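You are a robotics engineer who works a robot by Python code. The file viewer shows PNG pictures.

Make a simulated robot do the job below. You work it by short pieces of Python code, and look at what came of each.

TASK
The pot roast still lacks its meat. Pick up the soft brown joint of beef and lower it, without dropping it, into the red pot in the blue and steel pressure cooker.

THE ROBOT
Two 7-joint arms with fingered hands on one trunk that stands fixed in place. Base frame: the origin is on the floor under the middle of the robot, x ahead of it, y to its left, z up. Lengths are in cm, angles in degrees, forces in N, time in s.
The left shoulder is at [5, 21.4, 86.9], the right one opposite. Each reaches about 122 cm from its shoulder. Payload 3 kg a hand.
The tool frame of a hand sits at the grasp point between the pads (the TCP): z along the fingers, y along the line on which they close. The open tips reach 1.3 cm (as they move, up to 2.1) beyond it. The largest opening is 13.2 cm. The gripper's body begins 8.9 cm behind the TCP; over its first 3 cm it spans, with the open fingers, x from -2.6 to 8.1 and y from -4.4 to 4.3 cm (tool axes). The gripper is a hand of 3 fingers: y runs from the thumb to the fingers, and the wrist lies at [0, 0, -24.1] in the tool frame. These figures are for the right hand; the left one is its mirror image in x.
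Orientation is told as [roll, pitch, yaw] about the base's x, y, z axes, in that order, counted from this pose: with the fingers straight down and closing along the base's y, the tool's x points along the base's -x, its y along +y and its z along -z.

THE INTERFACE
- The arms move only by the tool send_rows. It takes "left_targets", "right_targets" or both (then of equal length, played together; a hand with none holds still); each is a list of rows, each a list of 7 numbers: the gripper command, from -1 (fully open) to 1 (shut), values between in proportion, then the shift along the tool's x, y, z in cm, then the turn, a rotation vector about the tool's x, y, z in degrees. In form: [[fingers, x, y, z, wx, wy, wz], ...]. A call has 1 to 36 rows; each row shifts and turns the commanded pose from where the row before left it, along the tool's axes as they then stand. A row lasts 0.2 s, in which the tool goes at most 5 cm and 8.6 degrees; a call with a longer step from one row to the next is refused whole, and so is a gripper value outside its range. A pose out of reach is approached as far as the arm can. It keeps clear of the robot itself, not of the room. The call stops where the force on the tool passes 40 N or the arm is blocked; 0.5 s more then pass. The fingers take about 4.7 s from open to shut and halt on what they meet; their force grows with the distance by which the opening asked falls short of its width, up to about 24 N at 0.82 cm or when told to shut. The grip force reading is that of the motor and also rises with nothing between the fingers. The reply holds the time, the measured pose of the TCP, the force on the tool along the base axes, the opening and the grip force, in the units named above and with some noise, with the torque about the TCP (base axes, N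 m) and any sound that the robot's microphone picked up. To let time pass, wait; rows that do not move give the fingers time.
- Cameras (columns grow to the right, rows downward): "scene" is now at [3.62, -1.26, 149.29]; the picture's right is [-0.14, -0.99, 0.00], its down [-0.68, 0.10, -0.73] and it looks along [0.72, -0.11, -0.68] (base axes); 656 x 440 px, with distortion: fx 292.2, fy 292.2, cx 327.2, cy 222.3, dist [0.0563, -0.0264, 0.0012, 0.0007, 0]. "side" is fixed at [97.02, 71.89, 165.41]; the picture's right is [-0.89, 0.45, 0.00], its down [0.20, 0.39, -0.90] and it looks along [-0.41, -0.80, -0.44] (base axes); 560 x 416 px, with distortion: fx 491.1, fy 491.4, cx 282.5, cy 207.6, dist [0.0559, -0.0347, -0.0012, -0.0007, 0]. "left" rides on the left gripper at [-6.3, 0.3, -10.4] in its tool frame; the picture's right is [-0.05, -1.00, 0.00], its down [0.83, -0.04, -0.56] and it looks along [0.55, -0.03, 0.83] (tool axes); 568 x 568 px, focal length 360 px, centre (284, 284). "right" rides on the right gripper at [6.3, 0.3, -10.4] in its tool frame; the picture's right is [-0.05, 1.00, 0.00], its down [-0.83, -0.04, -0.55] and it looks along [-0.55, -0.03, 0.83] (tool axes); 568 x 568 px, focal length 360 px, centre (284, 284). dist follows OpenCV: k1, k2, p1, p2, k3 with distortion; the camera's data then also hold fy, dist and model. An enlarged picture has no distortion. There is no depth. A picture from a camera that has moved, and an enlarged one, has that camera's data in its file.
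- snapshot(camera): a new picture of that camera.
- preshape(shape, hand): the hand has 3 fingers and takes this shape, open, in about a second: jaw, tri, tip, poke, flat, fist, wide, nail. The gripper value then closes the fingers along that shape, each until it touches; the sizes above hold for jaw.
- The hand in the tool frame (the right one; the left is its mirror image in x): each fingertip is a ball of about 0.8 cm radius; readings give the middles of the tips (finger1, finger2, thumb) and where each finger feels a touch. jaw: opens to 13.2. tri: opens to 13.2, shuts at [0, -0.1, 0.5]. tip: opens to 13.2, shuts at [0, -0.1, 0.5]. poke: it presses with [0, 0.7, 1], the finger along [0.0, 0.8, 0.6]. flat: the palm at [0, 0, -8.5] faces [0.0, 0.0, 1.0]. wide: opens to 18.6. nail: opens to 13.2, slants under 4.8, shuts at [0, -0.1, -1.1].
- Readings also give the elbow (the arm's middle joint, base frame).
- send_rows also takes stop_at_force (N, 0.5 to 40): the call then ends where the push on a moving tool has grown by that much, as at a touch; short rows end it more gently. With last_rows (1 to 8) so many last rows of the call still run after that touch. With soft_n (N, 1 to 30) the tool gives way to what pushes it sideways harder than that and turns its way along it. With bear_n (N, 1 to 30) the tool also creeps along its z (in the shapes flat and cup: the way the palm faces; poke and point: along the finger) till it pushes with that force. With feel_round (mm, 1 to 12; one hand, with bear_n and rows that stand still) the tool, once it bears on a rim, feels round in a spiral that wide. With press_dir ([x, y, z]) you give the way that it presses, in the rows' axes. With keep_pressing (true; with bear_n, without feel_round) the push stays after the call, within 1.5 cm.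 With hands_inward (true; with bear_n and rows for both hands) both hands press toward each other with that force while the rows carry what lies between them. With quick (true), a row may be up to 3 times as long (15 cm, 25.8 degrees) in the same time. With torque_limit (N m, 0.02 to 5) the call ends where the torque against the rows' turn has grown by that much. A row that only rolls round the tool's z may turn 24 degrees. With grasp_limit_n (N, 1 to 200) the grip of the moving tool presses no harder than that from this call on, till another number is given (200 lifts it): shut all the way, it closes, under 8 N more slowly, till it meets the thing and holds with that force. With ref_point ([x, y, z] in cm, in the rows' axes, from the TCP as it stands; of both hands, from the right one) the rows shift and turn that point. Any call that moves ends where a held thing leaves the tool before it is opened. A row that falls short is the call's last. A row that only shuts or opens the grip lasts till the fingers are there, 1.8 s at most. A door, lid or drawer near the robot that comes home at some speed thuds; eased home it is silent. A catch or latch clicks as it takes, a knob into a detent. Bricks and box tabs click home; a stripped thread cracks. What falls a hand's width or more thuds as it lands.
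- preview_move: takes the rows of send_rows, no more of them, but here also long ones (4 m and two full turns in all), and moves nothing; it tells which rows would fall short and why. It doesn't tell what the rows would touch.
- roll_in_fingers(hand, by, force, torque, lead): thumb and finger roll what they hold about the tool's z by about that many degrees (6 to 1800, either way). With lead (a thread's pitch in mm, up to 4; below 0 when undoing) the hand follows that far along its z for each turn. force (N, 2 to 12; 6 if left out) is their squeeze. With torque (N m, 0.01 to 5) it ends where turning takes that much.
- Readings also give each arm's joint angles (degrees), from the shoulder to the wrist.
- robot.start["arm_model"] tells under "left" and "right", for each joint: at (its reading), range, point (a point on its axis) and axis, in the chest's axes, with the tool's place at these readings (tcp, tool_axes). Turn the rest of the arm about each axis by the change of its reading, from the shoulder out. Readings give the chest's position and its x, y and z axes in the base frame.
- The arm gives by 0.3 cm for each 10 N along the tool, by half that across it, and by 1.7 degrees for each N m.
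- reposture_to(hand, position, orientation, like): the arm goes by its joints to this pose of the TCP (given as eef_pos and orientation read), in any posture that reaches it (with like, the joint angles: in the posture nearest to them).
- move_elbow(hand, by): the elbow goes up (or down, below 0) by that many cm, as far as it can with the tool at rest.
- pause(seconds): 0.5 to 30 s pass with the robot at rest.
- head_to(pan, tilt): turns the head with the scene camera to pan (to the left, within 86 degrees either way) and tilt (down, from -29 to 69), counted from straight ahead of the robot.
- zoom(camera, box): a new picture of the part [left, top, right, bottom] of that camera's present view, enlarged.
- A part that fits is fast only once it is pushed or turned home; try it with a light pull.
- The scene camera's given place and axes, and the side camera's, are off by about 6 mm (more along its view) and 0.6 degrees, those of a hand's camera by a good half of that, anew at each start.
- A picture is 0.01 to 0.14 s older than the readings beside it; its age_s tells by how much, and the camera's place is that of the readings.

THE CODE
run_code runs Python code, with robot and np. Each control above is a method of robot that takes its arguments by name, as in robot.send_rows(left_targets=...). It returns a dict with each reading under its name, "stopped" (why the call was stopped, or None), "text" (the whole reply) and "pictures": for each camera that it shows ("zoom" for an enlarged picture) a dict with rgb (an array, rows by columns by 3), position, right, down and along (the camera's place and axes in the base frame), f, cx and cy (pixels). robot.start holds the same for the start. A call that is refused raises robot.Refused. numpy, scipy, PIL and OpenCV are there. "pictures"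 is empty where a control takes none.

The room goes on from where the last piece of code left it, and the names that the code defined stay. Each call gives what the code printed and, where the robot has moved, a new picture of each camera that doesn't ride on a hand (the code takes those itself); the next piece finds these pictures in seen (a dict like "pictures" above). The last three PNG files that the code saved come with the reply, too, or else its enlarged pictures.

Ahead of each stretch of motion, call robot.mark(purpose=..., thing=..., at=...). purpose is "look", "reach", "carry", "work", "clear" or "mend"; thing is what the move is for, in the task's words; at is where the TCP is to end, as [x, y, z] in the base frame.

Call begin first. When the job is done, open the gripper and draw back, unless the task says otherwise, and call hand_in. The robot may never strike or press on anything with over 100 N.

Request:
begin()

```text
The code runs in /workdir/runs/start0.
time: 0.0
left_eef_pos: [52.89, 38.71, 115.91]
left_orientation: [0.0, 0.0, 0.0]
left_contact_force: [-0.7, 0.1, 0.4]
left_torque: [0.03, -0.01, 0.01]
left_finger_gap: 13.2
left_grip_force: 0.1
left_shape: jaw
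left_fingertips: [[-1.17, 7.44, 0.51], [1.18, 7.37, 0.54], [0.05, -7.51, 0.38]]
left_joint angles: [18.1, 5.9, 1.1, 15.4, -2.2, 33.6, 70.8]
left_elbow: [29.34, 30.67, 146.69]
right_eef_pos: [41.23, -21.33, 115.81]
right_orientation: [0.0, 0.0, 0.0]
right_contact_force: [-0.6, 0.6, 0.1]
right_torque: [-0.01, 0.03, -0.03]
right_finger_gap: 13.2
right_grip_force: 0.0
right_shape: jaw
right_fingertips: [[1.2, 7.45, 0.54], [-1.22, 7.46, 0.49], [0.01, -7.53, 0.42]]
right_joint angles: [-3.5, -1.6, 2.5, 22.9, -4.9, 31.0, -86.4]
right_elbow: [16.55, -23.13, 149.49]
chest position: [-0.01, -0.16, 95.34]
chest axes: [[1.0, 0.0, 0.0], [0.0, 1.0, 0.0], [0.0, 0.0, 1.0]]
head pan, tilt: [-8.3, 43.0]
at 0 s; pictures: scene, side
```

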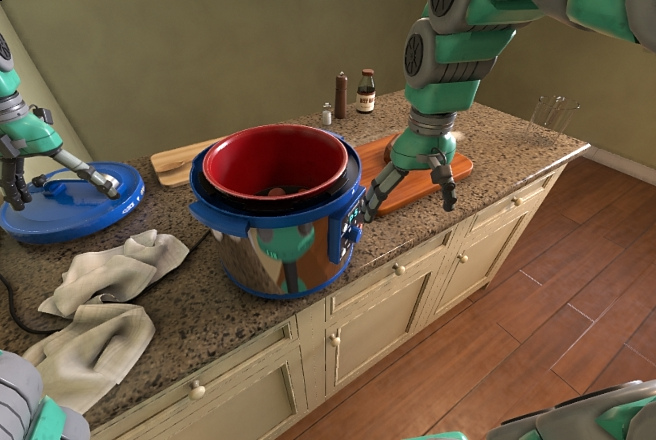

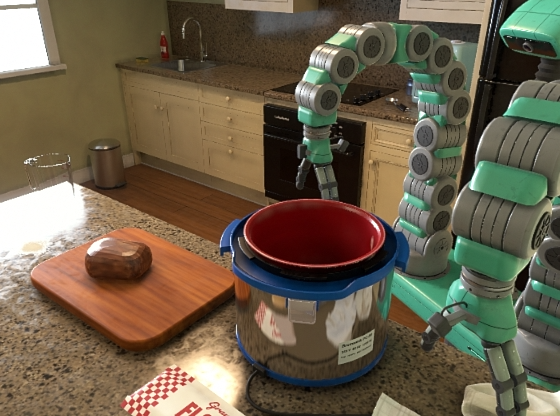

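```python
from PIL import Image
print(robot.start.keys())
print(robot.start['arm_model'])
for k,v in robot.start['pictures'].items():
    print(k,{a:b for a,b in v.items() if a!='rgb'})
def save(p,name):
    Image.fromarray(np.asarray(p['rgb']).astype(np.uint8)).save(name)
z1=robot.zoom(camera='side',box=[20,190,250,360])['pictures']['zoom']; save(z1,'z1.png')
z2=robot.zoom(camera='side',box=[200,180,430,400])['pictures']['zoom']; save(z2,'z2.png')
r0=robot.snapshot(camera='right')['pictures']['right']; save(r0,'r0.png')
for p in (z1,z2,r0): print({a:b for a,b in p.items() if a!='rgb'},p['rgb'].shape)
```

```text
dict_keys(['stopped', 'text', 'time', 'left_eef_pos', 'left_orientation', 'left_contact_force', 'left_torque', 'left_finger_gap', 'left_grip_force', 'left_shape', 'left_fingertips', 'left_joint angles', 'left_elbow', 'right_eef_pos', 'right_orientation', 'right_contact_force', 'right_torque', 'right_finger_gap', 'right_grip_force', 'right_shape', 'right_fingertips', 'right_joint angles', 'right_elbow', 'chest position', 'chest axes', 'head pan, tilt', 'pictures', 'arm_model'])
{'left': {'at': [18.14, 5.9, 1.14, 15.39, -2.22, 33.57, 70.75], 'range': [[-141.0, 141.0], [-24.0, 37.0], [-36.0, 36.0], [-17.0, 37.0], [-164.0, 164.0], [-39.0, 39.0], [-172.0, 172.0]], 'point': [[5.0, 21.37, -8.5], [7.21, 22.1, 14.95], [11.54, 23.68, 29.39], [29.17, 30.57, 51.29], [36.2, 33.03, 52.7], [52.82, 38.83, 44.66], [52.82, 38.83, 38.66]], 'axis': [[0.0, 0.0, 1.0], [-0.9342, 2.8508, 0.0], [-1.8107, -0.5933, 0.6078], [-1.2907, 3.783, -0.152], [-0.9276, -0.324, -0.1859], [-0.9891, 2.8323, -0.0001], [0.0, 0.0, 1.0]], 'slides': [False, False, False, False, False, False, False], 'tcp': [52.82, 38.83, 20.53], 'tool_axes': [[-1.0, -0.0001, 0.0], [-0.0001, 1.0, 0.0], [0.0, 0.0, -1.0]]},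 'right': {'at': [-3.46, -1.61, 2.46, 22.93, -4.9, 31.04, -86.39], 'range': [[-141.0, 141.0], [-24.0, 37.0], [-36.0, 36.0], [-17.0, 37.0], [-164.0, 164.0], [-39.0, 39.0], [-172.0, 172.0]], 'point': [[5.0, -21.38, -8.5], [4.36, -21.41, 15.14], [3.11, -21.81, 30.23], [16.71, -22.93, 53.93], [24.26, -22.45, 54.34], [41.36, -21.38, 44.65], [41.36, -21.38, 38.65]], 'axis': [[0.0, 0.0, -1.0], [-0.181, 2.9945, 0.0], [1.9893, 0.1202, 0.1681], [-0.2692, 3.9763, 0.3415], [0.9966, 0.0628, 0.054], [-0.1888, 2.9941, 0.0], [-0.0003, 0.0, -1.0]], 'slides': [False, False, False, False, False, False, False], 'tcp': [41.35, -21.38, 20.52], 'tool_axes': [[-1.0, 0.0, 0.0003], [0.0, 1.0, 0.0], [-0.0003, 0.0, -1.0]]}}
scene {'position': array([  3.62,  -1.26, 149.29]), 'right': array([-0.1443, -0.9895,  0.    ]), 'down': array([-0.6754,  0.0985, -0.7309]), 'along': array([ 0.7232, -0.1055, -0.6825]), 'f': 292.2, 'cx': 327.2, 'cy': 222.3, 'fy': 292.2, 'dist': array([ 0.0563, -0.0264,  0.0012,  0.0007,  0.    ]), 'model': 'radial', 'age_s': 0.043}
right {'position': array([ 34.95, -21.09, 126.28]), 'right': array([ 5.170e-02,  9.986e-01, -2.000e-04]), 'down': array([ 0.8299, -0.0428,  0.5563]), 'along': array([ 0.5556, -0.029 , -0.8309]), 'f': 359.6, 'cx': 284.0, 'cy': 284.0, 'age_s': 0.043}
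left {'position': array([ 59.02,  39.21, 126.31]), 'right': array([ 5.290e-02, -9.986e-01, -1.000e-04]), 'down': array([-0.8303, -0.044 ,  0.5556]), 'along': array([-0.5549, -0.0294, -0.8314]), 'f': 359.6, 'cx': 284.0, 'cy': 284.0, 'age_s': 0.029}
side {'position': array([ 97.02,  71.89, 165.41]), 'right': array([-0.8921,  0.4518,  0.    ]), 'down': array([ 0.1993,  0.3935, -0.8975]), 'along': array([-0.4055, -0.8006, -0.4411]), 'f': 491.1, 'cx': 282.5, 'cy': 207.6, 'fy': 491.4, 'dist': array([ 0.0559, -0.0347, -0.0012, -0.0007,  0.    ]), 'model': 'radial', 'age_s': 0.026}
{'position': array([ 97.02,  71.89, 165.41]), 'right': array([-0.8921,  0.4518,  0.    ]), 'down': array([ 0.1993,  0.3935, -0.8975]), 'along': array([-0.4055, -0.8006, -0.4411]), 'f': 1199.9, 'cx': 635.6, 'cy': 42.9, 'age_s': 0.026} (414, 560, 3)
{'position': array([ 97.02,  71.89, 165.41]), 'right': array([-0.8921,  0.4518,  0.    ]), 'down': array([ 0.1993,  0.3935, -0.8975]), 'along': array([-0.4055, -0.8006, -0.4411]), 'f': 929.2, 'cx': 218.9, 'cy': 52.1, 'age_s': 0.026} (414, 560, 3)
{'position': array([ 34.95, -21.09, 126.28]), 'right': array([ 5.170e-02,  9.986e-01, -2.000e-04]), 'down': array([ 0.8299, -0.0428,  0.5563]), 'along': array([ 0.5556, -0.029 , -0.8309]), 'f': 359.6, 'cx': 284.0, 'cy': 284.0, 'age_s': 0.043} (568, 568, 3)
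at 0 s; pictures: z1.png, z2.png, r0.png
```

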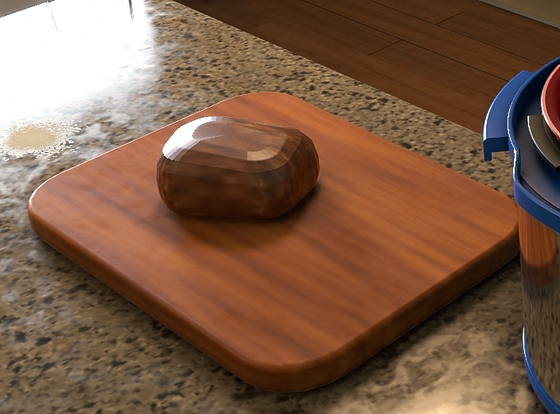

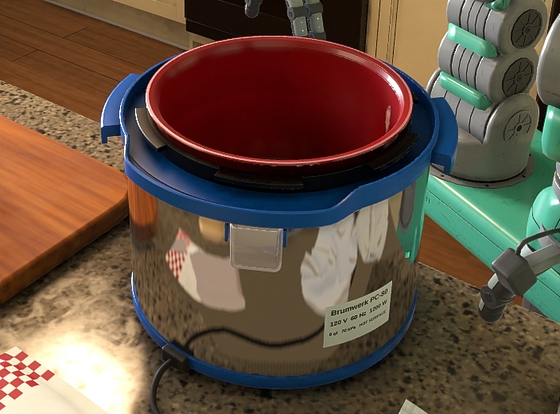

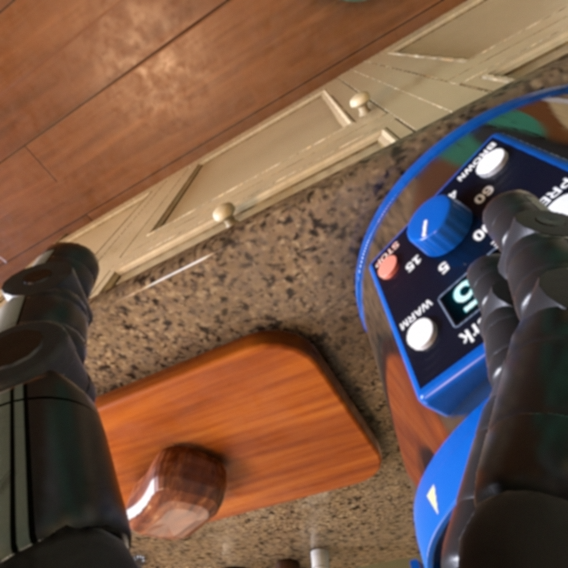

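```python
import cv2
def ray(p,u,v):
    if 'dist' in p and p.get('dist') is not None:
        K=np.array([[p['f'],0,p['cx']],[0,p.get('fy',p['f']),p['cy']],[0,0,1]])
        x,y=cv2.undistortPoints(np.array([[[u,v]]],float),K,np.array(p['dist']))[0,0]
    else:
        x,y=(u-p['cx'])/p['f'],(v-p['cy'])/p['f']
    d=np.array(p['along'])+x*np.array(p['right'])+y*np.array(p['down'])
    return np.array(p['position'],float),d/np.linalg.norm(d)
def tri(*rs):
    A=np.zeros((3,3));b=np.zeros(3)
    for o,d in rs:
        M=np.eye(3)-np.outer(d,d);A+=M;b+=M@o
    x=np.linalg.solve(A,b)
    return x,[round(float(np.linalg.norm(np.cross(x-o,d))),2) for o,d in rs]
def onz(r,z):
    o,d=r;return o+d*(z-o[2])/d[2]
def proj(p,X):
    X=np.atleast_2d(X)-p['position']
    c=np.stack([X@p['right'],X@p['down'],X@p['along']],1)
    x=c[:,0]/c[:,2];y=c[:,1]/c[:,2]
    if p.get('dist') is not None:
        k1,k2,p1,p2,k3=p['dist'];r2=x*x+y*y;g=1+k1*r2+k2*r2*r2
        x,y=x*g+2*p1*x*y+p2*(r2+2*x*x),y*g+p1*(r2+2*y*y)+2*p2*x*y
    return np.stack([x*p['f']+p['cx'],y*p.get('fy',p['f'])+p['cy']],1)
z3=robot.zoom(camera='scene',box=[170,100,380,310])['pictures']['zoom']; save(z3,'z3.png')
z4=robot.zoom(camera='scene',box=[340,100,500,230])['pictures']['zoom']; save(z4,'z4.png')
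z5=robot.zoom(camera='right',box=[80,310,400,568])['pictures']['zoom']; save(z5,'z5.png')
for p in (z3,z4,z5): print({a:b for a,b in p.items() if a!='rgb'},p['rgb'].shape)
```

```text
{'position': array([  3.62,  -1.26, 149.29]), 'right': array([-0.1443, -0.9895,  0.    ]), 'down': array([-0.6754,  0.0985, -0.7309]), 'along': array([ 0.7232, -0.1055, -0.6825]), 'f': 622.6, 'cx': 437.2, 'cy': 258.2, 'age_s': 0.043} (444, 656, 3)
{'position': array([  3.62,  -1.26, 149.29]), 'right': array([-0.1443, -0.9895,  0.    ]), 'down': array([-0.6754,  0.0985, -0.7309]), 'along': array([ 0.7232, -0.1055, -0.6825]), 'f': 1004.1, 'cx': 14.3, 'cy': 417.1, 'age_s': 0.043} (444, 656, 3)
{'position': array([ 34.95, -21.09, 126.28]), 'right': array([ 5.170e-02,  9.986e-01, -2.000e-04]), 'down': array([ 0.8299, -0.0428,  0.5563]), 'along': array([ 0.5556, -0.029 , -0.8309]), 'f': 638.3, 'cx': 362.1, 'cy': 63.9, 'age_s': 0.043} (568, 568, 3)
at 0 s; pictures: z3.png, z4.png, z5.png
```

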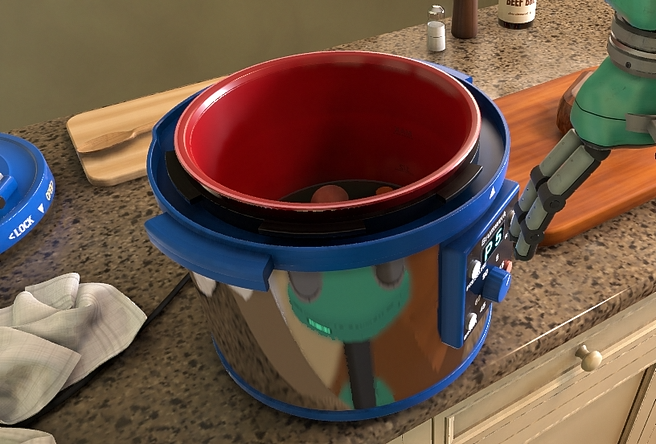

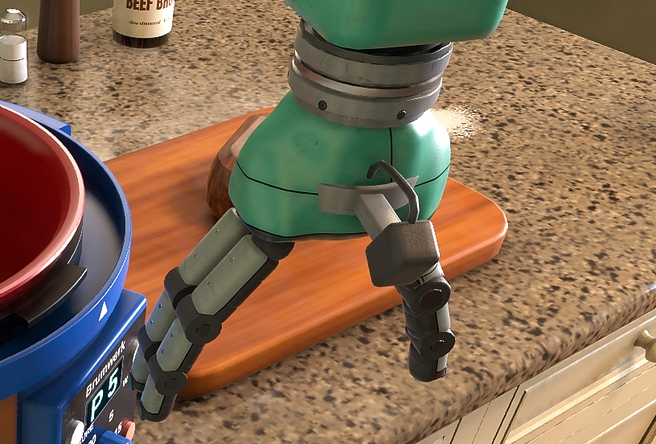

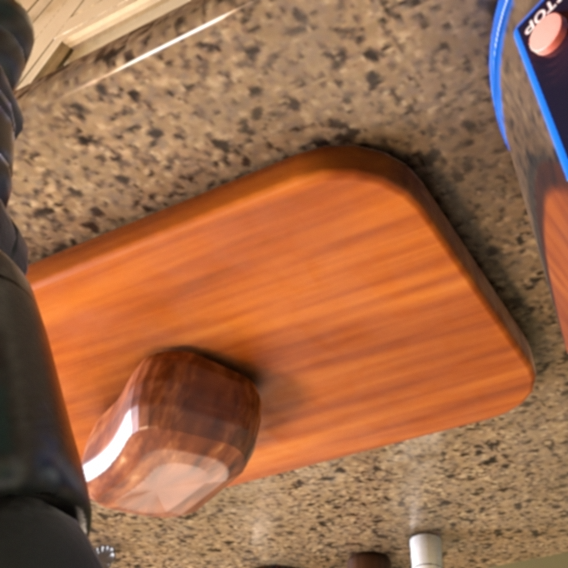

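```python
from scipy.optimize import least_squares
rim3=[(175,141),(188,108),(230,76),(290,56),(350,50),(410,58),(460,80),(481,118),(465,158),(420,186),(360,204),(300,209),(240,200),(195,177)]
rim2=[(146,96),(160,68),(210,45),(280,36),(350,47),(395,70),(413,104),(398,133),(350,158),(290,167),(220,156),(170,131)]
def res(q):
    out=[]
    for p,pts in ((z3,rim3),(z2,rim2)):
        for u,v in pts:
            X=onz(ray(p,u,v),q[2]); out.append(np.hypot(X[0]-q[0],X[1]-q[1])-q[3])
    return out
s=least_squares(res,[55,0,120,11]);print(s.x,np.round(s.fun,2))
print('beef',tri(ray(z1,238,168),ray(z5,172,433)))
# board corners
print('board corner near pot/robot', tri(ray(z5,375,160),ray(z4,195,376)))
print('board corner far/pot', tri(ray(z5,528,395),ray(z1,280,366)))
print('board corner right near', tri(ray(z4,505,218),ray(z1,268,92)))
print('spill', tri(ray(z4,452,122),ray(z1,32,138)))
print('knob', tri(ray(z3,591,358),ray(r0,224,213)),tri(ray(z3,591,358),ray(r0,359,101)))
print('salt', tri(ray(z3,436,36),ray(z5,426,550)))
```

```text
[ 54.29689273   1.00992185 120.33096893  13.4330937 ] [ 0.04 -0.02 -0.01  0.04  0.15  0.05  0.21  0.07  0.19 -0.04 -0.05  0.02
  0.04  0.01 -0.01  0.02 -0.37 -0.06  0.05  0.03 -0.12 -0.14  0.05  0.28
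 -0.09 -0.33]
beef (array([ 86.22442718, -38.67978827, 100.55329075]), [0.14, 0.14])
board corner near pot/robot (array([ 55.78239192, -21.70144439, 102.8581969 ]), [0.42, 0.42])
board corner far/pot (array([ 88.24252548, -10.13428189,  97.56353252]), [0.22, 0.22])
board corner right near (array([ 79.35971035, -59.81560788,  97.38186592]), [0.15, 0.15])
spill (array([105.35922106, -68.21451287,  93.6586914 ]), [0.23, 0.23])
knob (array([ 53.86157801, -30.28567261,  79.9022646 ]), [0.04, 0.04]) (array([ 36.48184758, -18.51891236, 105.75062835]), [1.56, 1.56])
salt (array([124.05225361, -18.41465579,  96.24351315]), [0.41, 0.41])
at 0 s; pictures: none, as the robot has not moved
```

```python
for z in (96.5,97.5):
    print(z,[np.round(onz(ray(p,u,v),z),1) for p,u,v in [(z5,372,172),(z4,195,376),(z1,525,215),(z1,30,205),(z1,280,366),(z1,268,92)]])
z6=robot.zoom(camera='side',box=[70,222,170,296])['pictures']['zoom']; save(z6,'z6.png')
z7=robot.zoom(camera='right',box=[110,425,245,560])['pictures']['zoom']; save(z7,'z7.png')
z8=robot.zoom(camera='scene',box=[230,150,340,224])['pictures']['zoom']; save(z8,'z8.png')
```

```text
96.5 [array([ 63.1, -21.9,  96.5]), array([ 62.3, -24.5,  96.5]), array([ 61.4, -23.1,  96.5]), array([105.8, -47.6,  96.5]), array([ 88.2, -11.7,  96.5]), array([ 79.1, -61.2,  96.5])]
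97.5 [array([ 62.2, -21.9,  97.5]), array([ 61.1, -24.1,  97.5]), array([ 61.9, -21.8,  97.5]), array([105.7, -45.9,  97.5]), array([ 88.3, -10.5,  97.5]), array([ 79.4, -59.3,  97.5])]
at 0 s; pictures: z6.png, z7.png, z8.png
```

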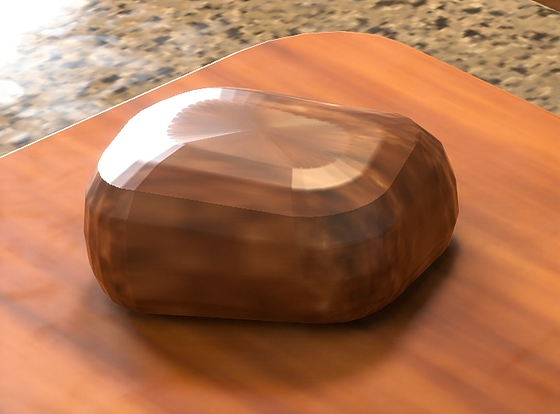

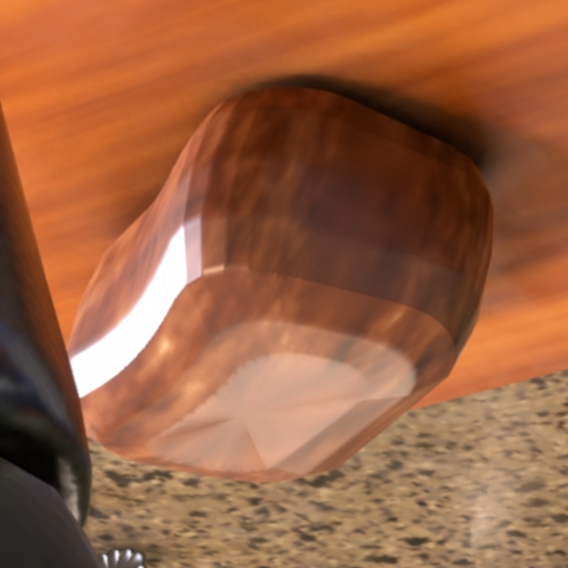

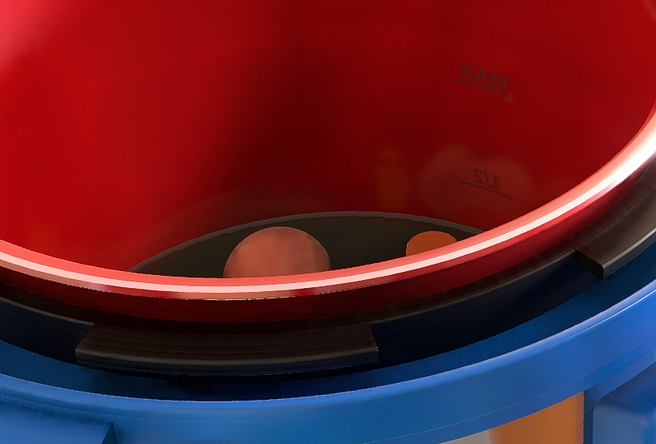

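```python
print('top pole',tri(ray(z6,258,130),ray(z7,240,417)))
sil6=[(84,215),(100,160),(135,105),(180,88),(240,88),(320,102),(405,115),(440,143),(458,200),(452,240),(400,295),(350,321),(250,321),(130,312),(100,285)]
sil7=[(280,86),(225,100),(185,150),(105,250),(72,340),(88,435),(150,465),(270,482),(340,466),(410,410),(455,365),(490,270),(492,205),(465,155),(400,122),(330,92)]
from scipy.spatial import ConvexHull
def sq(q):
    cx,cy,cz,a,b,c,yaw,e1,e2=q
    u,v=np.meshgrid(np.linspace(-np.pi/2,np.pi/2,41),np.linspace(-np.pi,np.pi,81))
    f=lambda x,e:np.sign(x)*np.abs(x)**e
    x=a*f(np.cos(u),e1)*f(np.cos(v),e2);y=b*f(np.cos(u),e1)*f(np.sin(v),e2);z=c*f(np.sin(u),e1)
    C,S=np.cos(np.radians(yaw)),np.sin(np.radians(yaw))
    return np.stack([cx+C*x-S*y,cy+S*x+C*y,cz+z],-1).reshape(-1,3)
def sres(q,views):
    P=sq(q);out=[]
    for p,pts in views:
        uv=proj(p,P);h=ConvexHull(uv);dist=np.linalg.norm(q[:3]-p['position'])
        d=(np.array(pts)@h.equations[:,:2].T+h.equations[:,2]).max(1)
        out+=list(d*dist/p['f'])
    out+=[(q[7]-.55)*1,(q[8]-.5)*1]
    return out
for y0 in (-40,0,40):
    s=least_squares(sres,[86,-38.7,100.5,7,5,3.5,y0,.55,.5],args=([(z6,sil6),(z7,sil7)],),diff_step=1e-4)
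    print(np.round(s.x,2),s.cost)
for z in (100,102,103,104,105,106,108):
    print(z,[np.round(np.hypot(*(onz(ray(z8,u,v),z)[:2]-[54.3,1])),1) for u,v in [(135,267),(220,230),(330,213),(410,216),(480,230)]],np.round(onz(ray(z8,277,270),z),1),np.round(onz(ray(z8,431,242),z),1))
```

```text
top pole (array([ 86.22842884, -38.91919932, 104.47976372]), [0.26, 0.26])
[ 86.37 -38.65 100.78   7.41   5.3    3.77 -37.06   0.51   0.53] 1.0934208616864094
[ 86.37 -38.65 100.78   7.41   5.3    3.77 -37.13   0.51   0.53] 1.0934311035510442
[ 86.36 -38.65 100.78   5.3    7.41   3.77  52.93   0.51   0.53] 1.093421935707882
100 [np.float64(17.8), np.float64(18.5), np.float64(18.5), np.float64(18.1), np.float64(17.6)] [ 68.7   3.2 100. ] [ 69.8  -3.9 100. ]
102 [np.float64(15.3), np.float64(15.7), np.float64(15.7), np.float64(15.4), np.float64(15.1)] [ 66.    3.1 102. ] [ 67.1  -3.8 102. ]
103 [np.float64(14.0), np.float64(14.4), np.float64(14.3), np.float64(14.1), np.float64(13.9)] [ 64.7   3.  103. ] [ 65.7  -3.8 103. ]
104 [np.float64(12.8), np.float64(13.0), np.float64(12.9), np.float64(12.7), np.float64(12.7)] [ 63.4   2.9 104. ] [ 64.4  -3.7 104. ]
105 [np.float64(11.6), np.float64(11.6), np.float64(11.5), np.float64(11.4), np.float64(11.5)] [ 62.1   2.8 105. ] [ 63.1  -3.7 105. ]
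106 [np.float64(10.5), np.float64(10.3), np.float64(10.1), np.float64(10.1), np.float64(10.4)] [ 60.7   2.7 106. ] [ 61.7  -3.6 106. ]
108 [np.float64(8.4), np.float64(7.7), np.float64(7.3), np.float64(7.6), np.float64(8.3)] [ 58.1   2.5 108. ] [ 59.   -3.5 108. ]
at 0 s; pictures: none, as the robot has not moved
```

```python
from scipy.spatial.transform import Rotation as Rot
R0=np.diag([-1.,1,-1])
def Rof(rpy): return Rot.from_euler('xyz',rpy,degrees=True).as_matrix()@R0
z9=robot.zoom(camera='scene',box=[345,130,475,230])['pictures']['zoom']
z10=robot.zoom(camera='scene',box=[0,100,150,220])['pictures']['zoom']
z11=robot.zoom(camera='side',box=[400,270,560,416])['pictures']['zoom']; save(z11,'z11.png')
def grid(p,pos,rpy,x,name):
    im=np.ascontiguousarray(p['rgb']).astype(np.uint8).copy();R=Rof(rpy)
    for y in range(-8,9,2):
        for z in range(-10,3,2):
            u,v=proj(p,np.array(pos)+R@[x if y>0 else 0,y,z])[0]
            cv2.circle(im,(int(u),int(v)),2,(255,255,0) if (z and y) else (255,0,0),-1)
    Image.fromarray(im).save(name)
grid(z9,robot.start['right_eef_pos'],[0,0,0],1.2,'z9.png')
grid(z10,robot.start['left_eef_pos'],[0,0,0],1.2,'z10.png')
```

```text
at 0 s; pictures: z11.png, z9.png, z10.png
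```

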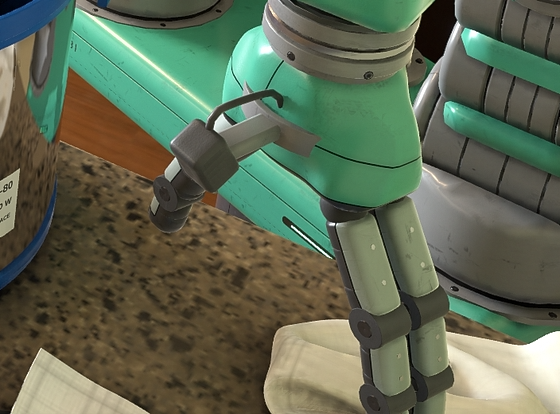

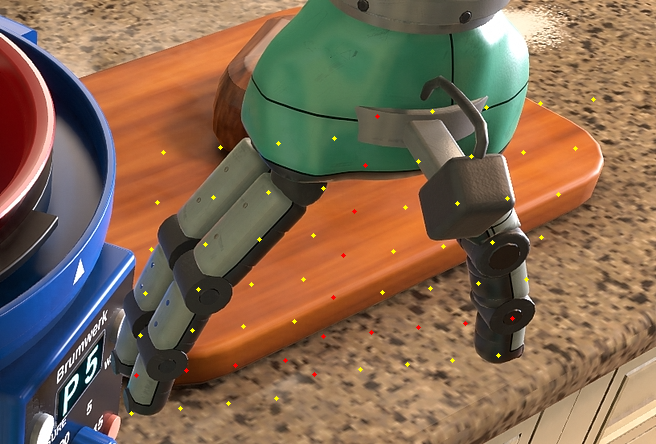

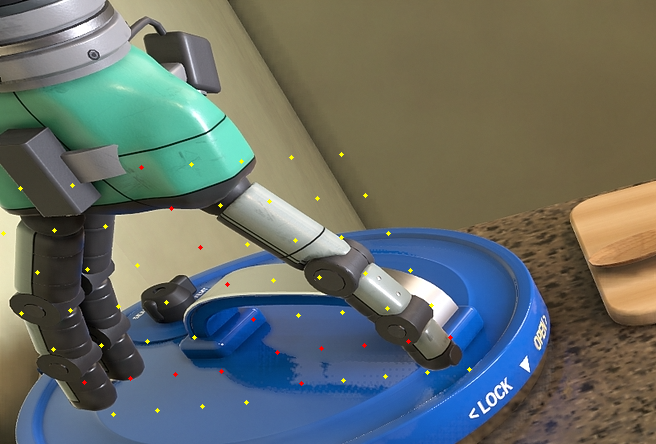

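```python
print('handle L',tri(ray(z3,200,250),ray(z2,452,125)))
print('handle R',tri(ray(z3,470,76),ray(z2,133,74)))
print('knob',tri(ray(z3,503,285),ray(r0,432,227)))
print('arrow',tri(ray(z3,493,192),ray(r0,432,497)))
print('panel top corner',tri(ray(z3,517,184),ray(r0,422,402)))
from scipy.interpolate import CubicSpline, PchipInterpolator
def make_rows(p0,rpy0,wps,grip,vmax=3.5,wmax=6.0,ease=True):
    """wps: list of (pos,rpy); smooth path through them, rows in the tool frame"""
    P=np.array([p0]+[w[0] for w in wps],float);A=np.array([rpy0]+[w[1] for w in wps],float)
    seg=np.maximum(np.linalg.norm(np.diff(P,axis=0),axis=1)/vmax,np.linalg.norm(np.diff(A,axis=0),axis=1)/wmax)
    t=np.r_[0,np.cumsum(seg)]
    fp=CubicSpline(t,P,bc_type='natural') if len(t)>2 else PchipInterpolator(t,P)
    fa=PchipInterpolator(t,A)
    n=int(np.ceil(t[-1]))+(1 if ease else 0)
    w=np.ones(n)
    if ease and n>2: w[0]=w[-1]=.5
    ts=np.r_[0,np.cumsum(w)]/w.sum()*t[-1]
    rows=[];pts=fp(ts);an=fa(ts)
    for i in range(n):
        Ra,Rb=Rof(an[i]),Rof(an[i+1])
        rows.append([float(grip)]+list(map(float,Ra.T@(pts[i+1]-pts[i])))+list(map(float,Rot.from_matrix(Ra.T@Rb).as_rotvec(degrees=True))))
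    return rows,pts,an
p0=robot.start['right_eef_pos']
def leg(pa,ra,pb,rb,g=-1):
    Ra,Rb=Rof(ra),Rof(rb)
    return [g]+list(map(float,Ra.T@(np.array(pb,float)-pa)))+list(map(float,Rot.from_matrix(Ra.T@Rb).as_rotvec(degrees=True)))
W=[(p0,[0,0,0]),([51,-20,130],[0,0,0]),([86.4,-38.7,116],[0,0,-37]),([86.4,-38.7,100.5],[0,0,-37]),([84,-37,122],[0,0,-37]),([72,-22,130],[0,0,-30]),([54.3,1,130],[0,0,0]),([54.3,1,105],[0,0,0])]
print(robot.preview_move(right_targets=[leg(*W[i],*W[i+1]) for i in range(len(W)-1)])['text'])
```

```text
handle L (array([ 40.21224132,  11.22892974, 118.06743313]), [0.08, 0.08])
handle R (array([ 64.38061371, -13.62826877, 118.04160022]), [0.08, 0.08])
knob (array([ 43.85826164, -13.26988557, 107.3322826 ]), [0.28, 0.28])
arrow (array([ 50.64427086, -14.30031417, 116.12830293]), [2.77, 2.77])
panel top corner (array([ 49.10705031, -15.34804911, 115.12454883]), [0.26, 0.26])
right hand would fall short: row 1, 2, 3, 4, 5, 6, 7 (row 1: joint 6 at its end (1 is at the shoulder); short by 4.9 cm and 0.0 degrees; another posture of the arm reaches the last pose)
right fingertips at the last pose, as now bent (base frame): [[53.2, 8.4, 104.6], [55.6, 8.4, 104.6], [54.4, -6.5, 104.7]]
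at 0 s; pictures: scene, side
```

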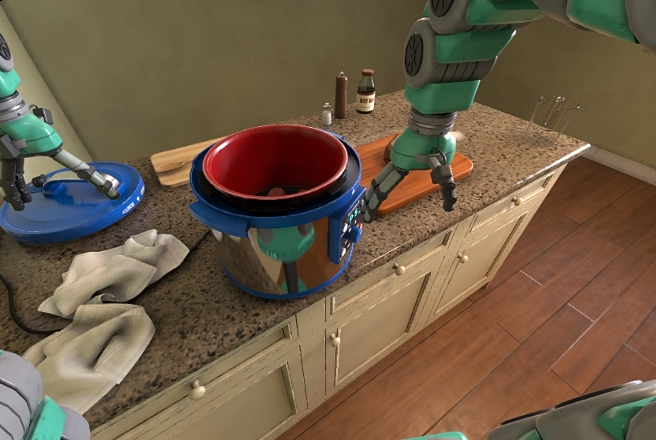

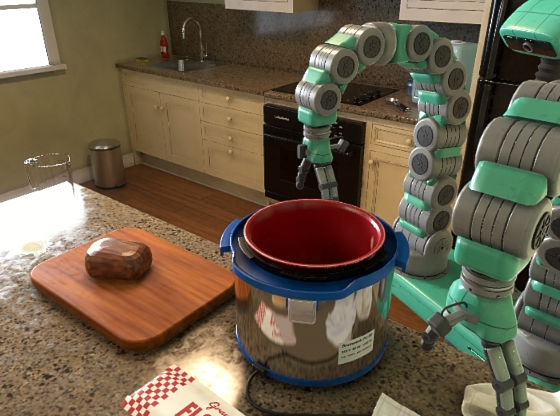

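```python
def Rlean(yaw,tilt,az):
    return (Rot.from_euler('z',az,degrees=True)*Rot.from_euler('y',-tilt,degrees=True)*Rot.from_euler('z',yaw-az,degrees=True)).as_matrix()@R0
def rpy_of(R): return Rot.from_matrix(R@R0.T).as_euler('xyz',degrees=True)
def azof(p): return np.degrees(np.arctan2(p[1]+21.4,p[0]-5))
for pos,yaw in [([86.4,-38.7,100.5],-37),([84,-37.5,110],-37),([80,-34,116],-37),([72,-25,125],-25),([66,-15,127],-10),([54.3,1,127],20),([54.3,1,122],20),([51,-20,128],0)]:
    for tilt in range(0,50,3):
        t=robot.preview_move(right_targets=[leg(p0,[0,0,0],pos,rpy_of(Rlean(yaw,tilt,azof(pos))))])['text']
        if tilt==0: t0=t.split('\n')[0]
        if 'fall short' not in t: break
    print(pos,'az',round(azof(pos)),'tilt',tilt,t.split('\n')[0],'||',t0)
```

```text
[86.4, -38.7, 100.5] az -12 tilt 15 every row is in reach || right hand would fall short: row 1 (row 1: joint 6 at its end (1 is at the shoulder); short by 10.8 cm and 8.0 degrees; no clear posture reaches the last pose from here; it does with the tool turned by [4.0, -30.0, 0.0] degrees about the base axes)
[84, -37.5, 110] az -12 tilt 18 every row is in reach || right hand would fall short: row 1 (row 1: joint 6 at its end (1 is at the shoulder); short by 13.9 cm and 11.0 degrees; no clear posture reaches the last pose from here; it does with the tool turned by [4.0, -30.0, 0.0] degrees about the base axes)
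[80, -34, 116] az -10 tilt 18 every row is in reach || right hand would fall short: row 1 (row 1: joint 6 at its end (1 is at the shoulder); short by 13.9 cm and 12.0 degrees; no clear posture reaches the last pose from here; it does with the tool turned by [4.0, -30.0, 0.0] degrees about the base axes)
[72, -25, 125] az -3 tilt 18 every row is in reach || right hand would fall short: row 1 (row 1: joint 6 at its end (1 is at the shoulder); short by 13.1 cm and 10.0 degrees; no clear posture reaches the last pose from here; it does with the tool turned by [10.0, -28.0, 0.0] degrees about the base axes)
[66, -15, 127] az 6 tilt 15 every row is in reach || right hand would fall short: row 1 (row 1: joint 6 at its end (1 is at the shoulder); short by 10.5 cm and 3.0 degrees; no clear posture reaches the last pose from here; it does with the tool turned by [9.0, -12.0, 0.0] degrees about the base axes)
[54.3, 1, 127] az 24 tilt 9 every row is in reach || right hand would fall short: row 1 (row 1: joint 6 at its end (1 is at the shoulder); short by 7.1 cm and 5.0 degrees; no clear posture reaches the last pose from here; it does with the tool turned by [14.0, -6.0, 0.0] degrees about the base axes)
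[54.3, 1, 122] az 24 tilt 3 every row is in reach || right hand would fall short: row 1 (row 1: joint 6 at its end (1 is at the shoulder); short by 0.5 cm and 0.0 degrees; no clear posture reaches the last pose from here; it does with the tool turned by [14.0, 5.0, 0.0] degrees about the base axes)
[51, -20, 128] az 2 tilt 6 every row is in reach || right hand would fall short: row 1 (row 1: joint 6 at its end (1 is at the shoulder); short by 3.0 cm and 0.0 degrees; no clear posture reaches the last pose from here; it does with the tool turned by [11.0, -11.0, 0.0] degrees about the base axes)
at 0 s; pictures: scene, side
```

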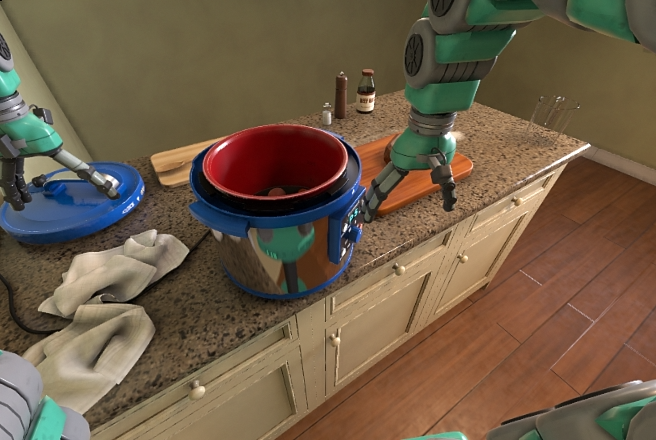

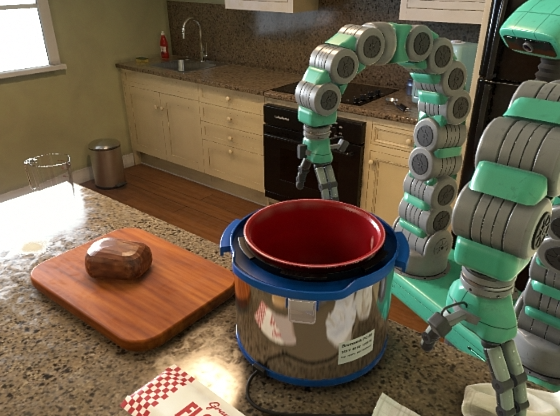

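```python
CR=np.array([-0.0517,0.9986,0.0]);CD=np.array([-0.8299,-0.0428,-0.5563]);CA=np.array([-0.5556,-0.029,0.8309]);CP=np.array([6.3,0.3,-10.4])
def cam_at(pos,R): return dict(position=np.array(pos)+R@CP,right=R@CR,down=R@CD,along=R@CA,f=359.6,cx=284.,cy=284.)
g=np.array([(x,y) for x in np.arange(-11,11.1,1) for y in np.arange(-11,11.1,1) if np.hypot(x,y)<=10]);G=np.c_[g+[54.3,1],np.full(len(g),105)]
def vis(pos,R):
    c=cam_at(pos,R);uv=proj(c,G)
    ok=(uv>0).all(1)&(uv<568).all(1)&~((uv[:,0]>470)&(uv[:,1]>190))
    s=(120.3-G[:,2])/(c['position'][2]-G[:,2]);X=G+s[:,None]*(c['position']-G)
    return (ok&(np.hypot(X[:,0]-54.3,X[:,1]-1)<12.3)).mean()
for pos in ([46,-17,125],[48,-16,126],[48,-13,125],[50,-14,127],[50,-11,126],[52,-18,128],[46,-14,124.5]):
    print(pos,[(rpy,round(vis(pos,Rof(rpy)),2), 'fall short' not in robot.preview_move(right_targets=[leg(p0,[0,0,0],pos,rpy)])['text']) for rpy in ([0,-3,0],[0,-6,0],[6,-5,0])])
for tilt in (14,16,18,20,22,24):
    print(tilt,[robot.preview_move(right_targets=[leg(p0,[0,0,0],pos,[0,-tilt,-37])])['text'].split('\n')[0][:100] for pos in ([86.4,-38.7,100.5],[83,-36,112])])
```

```text
[46, -17, 125] [([0, -3, 0], np.float64(0.15), True), ([0, -6, 0], np.float64(0.14), True), ([6, -5, 0], np.float64(0.26), True)]
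[48, -16, 126] [([0, -3, 0], np.float64(0.4), True), ([0, -6, 0], np.float64(0.39), True), ([6, -5, 0], np.float64(0.53), True)]
[48, -13, 125] [([0, -3, 0], np.float64(0.65), True), ([0, -6, 0], np.float64(0.63), True), ([6, -5, 0], np.float64(0.67), True)]
[50, -14, 127] [([0, -3, 0], np.float64(0.75), True), ([0, -6, 0], np.float64(0.75), True), ([6, -5, 0], np.float64(0.79), True)]
[50, -11, 126] [([0, -3, 0], np.float64(0.9), True), ([0, -6, 0], np.float64(0.9), True), ([6, -5, 0], np.float64(0.91), True)]
[52, -18, 128] [([0, -3, 0], np.float64(0.48), False), ([0, -6, 0], np.float64(0.47), True), ([6, -5, 0], np.float64(0.64), True)]
[46, -14, 124.5] [([0, -3, 0], np.float64(0.4), True), ([0, -6, 0], np.float64(0.39), True), ([6, -5, 0], np.float64(0.46), True)]
14 ['right hand would fall short: row 1 (row 1: joint 6 at its end (1 is at the shoulder); short by 1.5 c', 'right hand would fall short: row 1 (row 1: joint 6 at its end (1 is at the shoulder); short by 3.8 c']
16 ['every row is in reach', 'right hand would fall short: row 1 (row 1: joint 6 at its end (1 is at the shoulder); short by 2.3 c']
18 ['every row is in reach', 'right hand would fall short: row 1 (row 1: joint 6 at its end (1 is at the shoulder); short by 0.9 c']
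20 ['every row is in reach', 'every row is in reach']
22 ['every row is in reach', 'every row is in reach']
24 ['every row is in reach', 'every row is in reach']
at 0 s; pictures: scene, side
```

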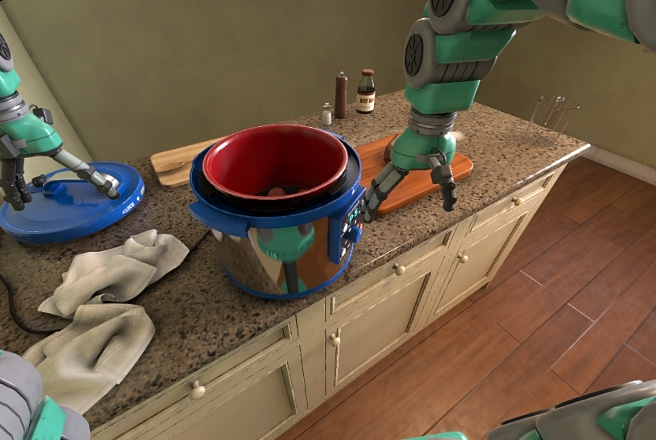

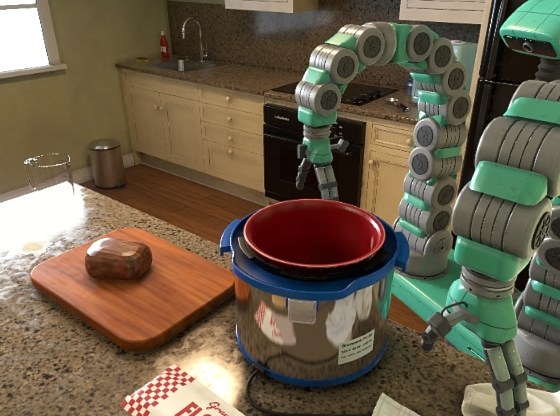

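```python
rows,pts,an=make_rows(p0,[0,0,0],[([42.2,-21.0,122],[0,-2,0]),([51,-13.5,126.5],[0,-6,0])],-1,vmax=3.2)
for p,a in zip(pts,an):
    t=p+Rof(a)@[1.2,7.45,.5];print(np.round(p,1),'tip r',round(np.hypot(t[0]-54.3,t[1]-1)-.8,1),'z',round(t[2]-.8,1))
pv=robot.preview_move(right_targets=rows)['text'];print(pv)
def show(r):
    print('stopped',r['stopped']);print('\n'.join(l for l in r['text'].split('\n') if not l.startswith(('left','chest','head'))))
if 'fall short' not in pv:
    robot.mark(purpose='reach',thing='joint of beef',at=[86.4,-38.7,100.5])
    r=robot.send_rows(right_targets=rows);show(r)
    r1=robot.snapshot(camera='right')['pictures']['right'];save(r1,'r1.png')
```

```text
[ 41.2 -21.3 115.8] tip r 19.8 z 114.5
[ 41.3 -21.4 117.5] tip r 19.8 z 116.2
[ 41.8 -21.3 120.6] tip r 19.4 z 119.3
[ 42.8 -20.5 123.1] tip r 18.1 z 121.7
[ 44.6 -19.1 124.7] tip r 15.8 z 123.3
[ 46.9 -17.1 125.6] tip r 12.8 z 124.2
[ 49.6 -14.7 126.3] tip r 9.3 z 124.8
[ 51.  -13.5 126.5] tip r 7.5 z 125.1
every row is in reach
right fingertips at the last pose, as now bent (base frame): [[50.0, -6.1, 126.0], [52.4, -6.1, 126.2], [51.2, -21.0, 126.2]]
stopped None
time: 1.9
right_eef_pos: [51.28, -13.55, 126.8]
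right_orientation: [0.0, -5.9, -0.1]
right_contact_force: [0.1, 0.4, -0.2]
right_torque: [-0.03, 0.01, -0.02]
right_finger_gap: 13.2
right_grip_force: 0.1
right_shape: jaw
right_fingertips: [[1.2, 7.45, 0.54], [-1.22, 7.46, 0.49], [0.01, -7.53, 0.42]]
right_joint angles: [-9.2, 3.8, -0.6, 12.5, 0.2, 37.6, -80.4]
right_elbow: [23.93, -17.55, 150.74]
right joints allow a turn about the tool's z of: [260.0, -100.0]
at 2 s; pictures: scene, side, r1.png
```

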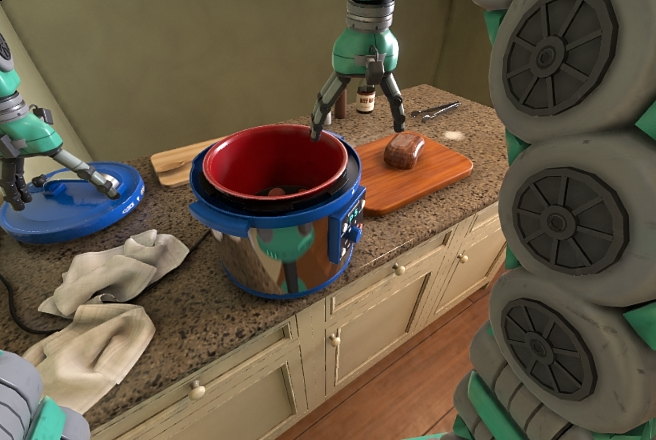

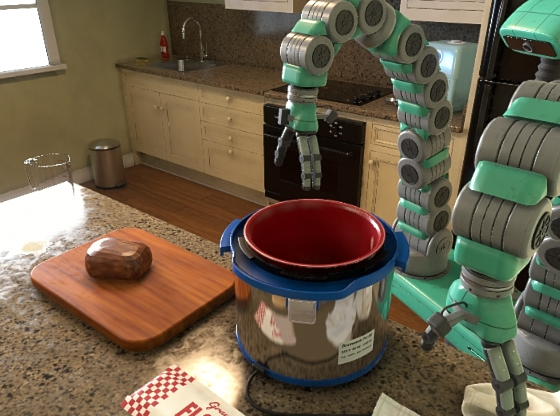

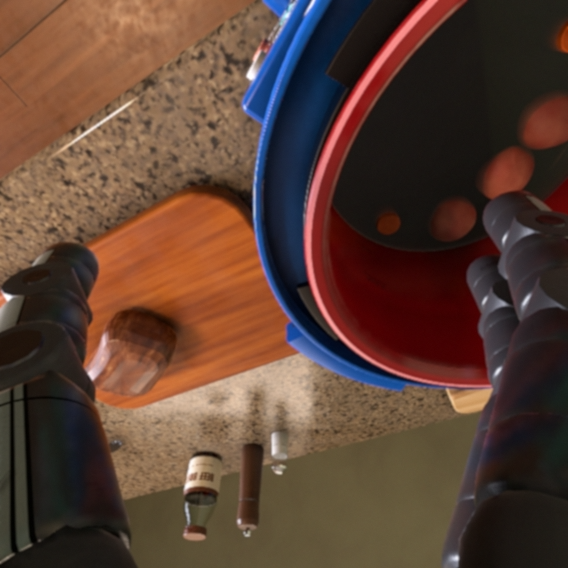

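```python
print('carrot',tri(ray(z8,431,242),ray(r1,389,222)))
print('potato',tri(ray(z8,277,276),ray(r1,454,219)))
for z in (103.5,104.5,105.5):
    print(z,[np.round(onz(ray(r1,u,v),z)[:2],1) for u,v in [(389,222),(454,219),(506,173),(548,121),(570,38)]])
    print('  edge r',[round(np.hypot(*(onz(ray(r1,u,v),z)[:2]-[54.3,1])),1) for u,v in [(336,211),(365,237),(400,249),(440,250),(480,238),(560,187)]])
rim1=[(440,-0),(370,62),(330,130),(308,200),(307,270),(330,322),(380,366),(430,383),(480,387)]
def res(q):
    out=[]
    for p,pts in ((z3,rim3),(z2,rim2),(r1,rim1[1:])):
        for u,v in pts:
            X=onz(ray(p,u,v),q[2]); out.append(np.hypot(X[0]-q[0],X[1]-q[1])-q[3])
    return out
s=least_squares(res,[55,0,120,11]);print(s.x,np.round(s.fun,2))
z12=robot.zoom(camera='scene',box=[350,115,460,189])['pictures']['zoom']; save(z12,'z12.png')
z13=robot.zoom(camera='right',box=[70,290,190,410])['pictures']['zoom']; save(z13,'z13.png')
z14=robot.zoom(camera='right',box=[300,0,568,268])['pictures']['zoom']
Image.fromarray((255*(z14['rgb']/255.)**0.6).astype(np.uint8)).save('z14.png')
```

```text
carrot (array([ 62.28273104,  -3.68286659, 105.522784  ]), [0.08, 0.08])
potato (array([ 62.86265748,   2.99738209, 104.25128702]), [0.18, 0.18])
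103.5 [array([63.4, -3.1]), array([63.4,  3.6]), array([58.7,  7.3]), array([54.1,  9.3]), array([48.1,  8.5])]
  edge r [np.float64(12.3), np.float64(12.6), np.float64(12.9), np.float64(13.1), np.float64(13.1), np.float64(13.5)]
104.5 [array([62.8, -3.4]), array([62.9,  3.1]), array([58.3,  6.7]), array([53.8,  8.7]), array([48. ,  7.9])]
  edge r [np.float64(12.1), np.float64(12.2), np.float64(12.2), np.float64(12.4), np.float64(12.2), np.float64(12.6)]
105.5 [array([62.2, -3.7]), array([62.3,  2.5]), array([57.8,  6. ]), array([53.5,  8. ]), array([47.9,  7.2])]
  edge r [np.float64(11.9), np.float64(11.8), np.float64(11.7), np.float64(11.6), np.float64(11.4), np.float64(11.6)]
[ 54.38098805   0.9568239  120.33152514  13.49684612] [ 0.04 -0.05 -0.09 -0.09 -0.01 -0.11  0.07 -0.04  0.14 -0.05 -0.04  0.05
  0.07  0.04 -0.17 -0.14 -0.5  -0.13  0.04  0.06 -0.09 -0.12  0.04  0.23
 -0.19 -0.47  0.05  0.08  0.06  0.1   0.05  0.25  0.43  0.51]
at 2 s; pictures: z12.png, z13.png, z14.png
```

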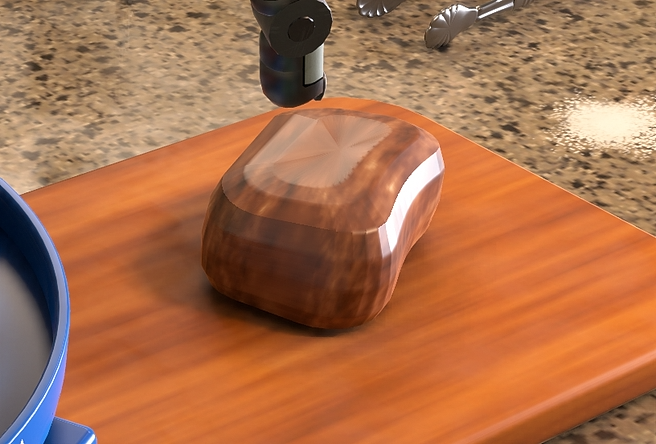

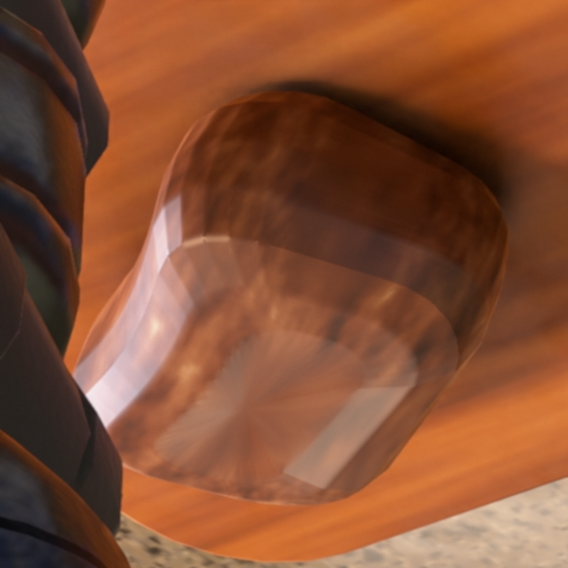

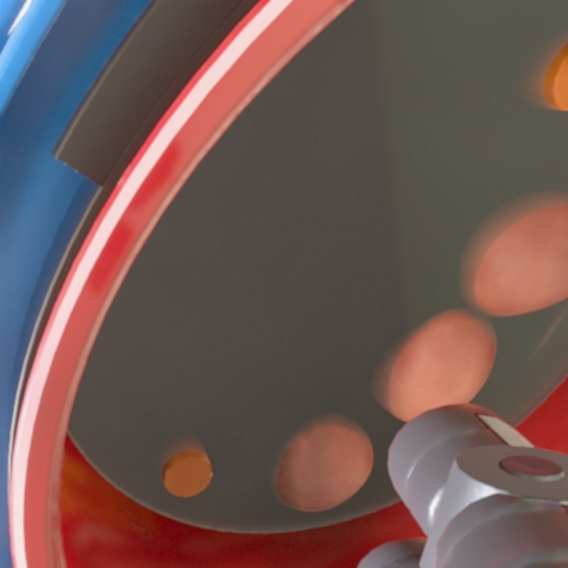

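```python
print('top pole',tri(ray(z6,258,130),ray(z7,240,417),ray(z13,243,410),ray(z12,338,150)))
sil12=[(203,235),(212,195),(240,158),(280,111),(330,108),(385,116),(425,128),(442,155),(441,190),(392,295),(370,320),(325,329),(265,312),(215,288),(203,262)]
sil13=[(285,90),(225,104),(185,145),(160,195),(78,365),(130,468),(220,495),(310,503),(370,485),(415,430),(470,350),(503,270),(506,220),(470,172),(400,133),(330,98)]
s=least_squares(sres,[86,-38.7,100.5,7.4,5.3,3.7,-37,.55,.5],args=([(z6,sil6),(z7,sil7),(z12,sil12),(z13,sil13)],),diff_step=1e-4)
print(np.round(s.x,2),s.cost);q=s.x
cur=lambda r:(np.array(r['right_eef_pos']),np.array(r['right_orientation']))
Rg=Rof([0,-20,-37]);pre=np.array([86.2,-38.6,100.5])-10*Rg[:,2];print(pre)
rows,pts,an=make_rows(*cur(r),[([65,-22.5,124.5],[0,-15,-16]),([78,-32.5,117],[0,-21,-33]),(pre,[0,-20,-37])],-1,vmax=4)
for p,a in zip(pts,an):
    t=p+Rof(a)@[1.2,7.45,.5];print(np.round(p,1),np.round(a),'tip r',round(np.hypot(t[0]-54.3,t[1]-1)-.8,1),'z',round(t[2]-.8,1))
print(robot.preview_move(right_targets=rows)['text'])
```

```text
top pole (array([ 86.2463217 , -38.99409702, 104.4287183 ]), [0.26, 0.28, 0.29, 0.32])
[ 86.33 -38.78 100.67   7.34   5.29   3.93 -36.69   0.55   0.5 ] 2.227187931066711
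[ 83.46850568 -36.5416714  109.89692621]
[ 51.3 -13.6 126.8] [ 0. -6. -0.] tip r 7.4 z 125.4
[ 52.8 -14.5 126.6] [ 0. -7. -2.] tip r 7.6 z 125.2
[ 56.  -16.5 126.3] [ 0. -9. -5.] tip r 9.2 z 124.8
[ 59.  -18.5 125.8] [  0. -11.  -9.] tip r 12.1 z 124.3
[ 62.1 -20.5 125.2] [  0. -13. -13.] tip r 15.5 z 123.7
[ 65.1 -22.6 124.5] [  0. -15. -16.] tip r 19.2 z 122.9
[ 68.  -24.7 123.5] [  0. -17. -20.] tip r 23.1 z 121.9
[ 70.8 -26.9 122.2] [  0. -18. -24.] tip r 27.0 z 120.6
[ 73.5 -29.  120.7] [  0. -20. -28.] tip r 30.8 z 119.0
[ 76.  -31.  118.8] [  0. -21. -31.] tip r 34.4 z 117.1
[ 78.4 -32.8 116.6] [  0. -21. -33.] tip r 37.7 z 114.9
[ 80.5 -34.4 114.1] [  0. -21. -35.] tip r 40.5 z 112.4
[ 82.5 -35.8 111.3] [  0. -20. -37.] tip r 43.1 z 109.6
[ 83.5 -36.5 109.9] [  0. -20. -37.] tip r 44.4 z 108.2
every row is in reach
right fingertips at the last pose, as now bent (base frame): [[87.1, -30.0, 108.9], [88.9, -31.3, 109.7], [79.0, -42.5, 109.3]]
at 2 s; pictures: scene, side
```

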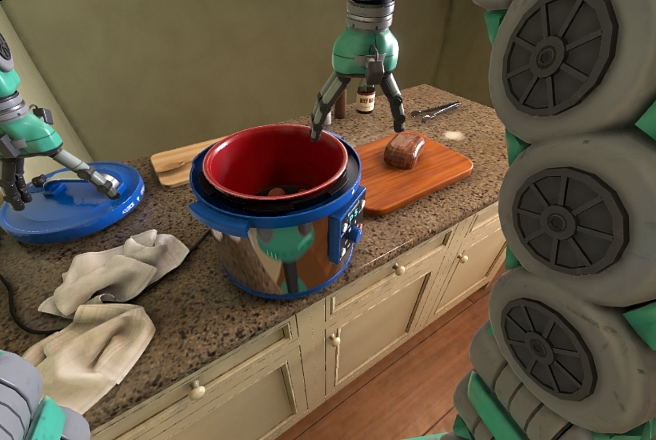

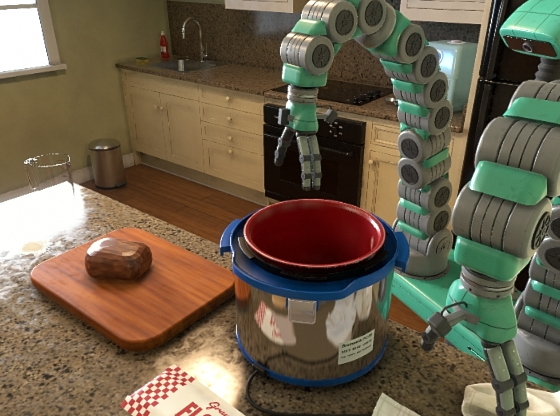

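```python
robot.mark(purpose='reach',thing='joint of beef',at=[86.2,-38.6,100.5])
r=robot.send_rows(right_targets=rows);show(r)
r2=robot.snapshot(camera='right')['pictures']['right']
def overlay(p,q,name,extra=()):
    im=np.ascontiguousarray(p['rgb']).astype(np.uint8).copy()
    if q is not None:
        uv=proj(p,sq(q));h=ConvexHull(uv);cv2.polylines(im,[uv[h.vertices].astype(np.int32)],True,(0,255,0),1)
    for X in extra:
        u,v=proj(p,np.array(X,float))[0];cv2.circle(im,(int(u),int(v)),3,(0,255,255),-1)
    Image.fromarray(im).save(name)
def tips(r):
    p,a=cur(r);return [p+Rof(a)@np.array(t) for t in r['right_fingertips']]
overlay(r2,q,'r2.png',[[86.25,-39,104.43]]+tips(r))
z15=robot.zoom(camera='side',box=[40,170,210,296])['pictures']['zoom']; overlay(z15,q,'z15.png',tips(r))
```

```text
stopped None
time: 5.0
right_eef_pos: [83.41, -36.57, 109.81]
right_orientation: [-0.1, -19.9, -36.9]
right_contact_force: [-0.9, 0.1, -0.1]
right_torque: [0.03, 0.02, 0.02]
right_finger_gap: 13.2
right_grip_force: 0.0
right_shape: jaw
right_fingertips: [[1.2, 7.45, 0.54], [-1.22, 7.46, 0.49], [0.01, -7.53, 0.42]]
right_joint angles: [4.9, 19.9, 1.0, 0.4, -11.1, 33.7, -63.6]
right_elbow: [51.58, -26.5, 131.19]
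right joints allow a turn about the tool's z of: [240.0, -110.0]
at 5 s; pictures: scene, side, r2.png, z15.png
```

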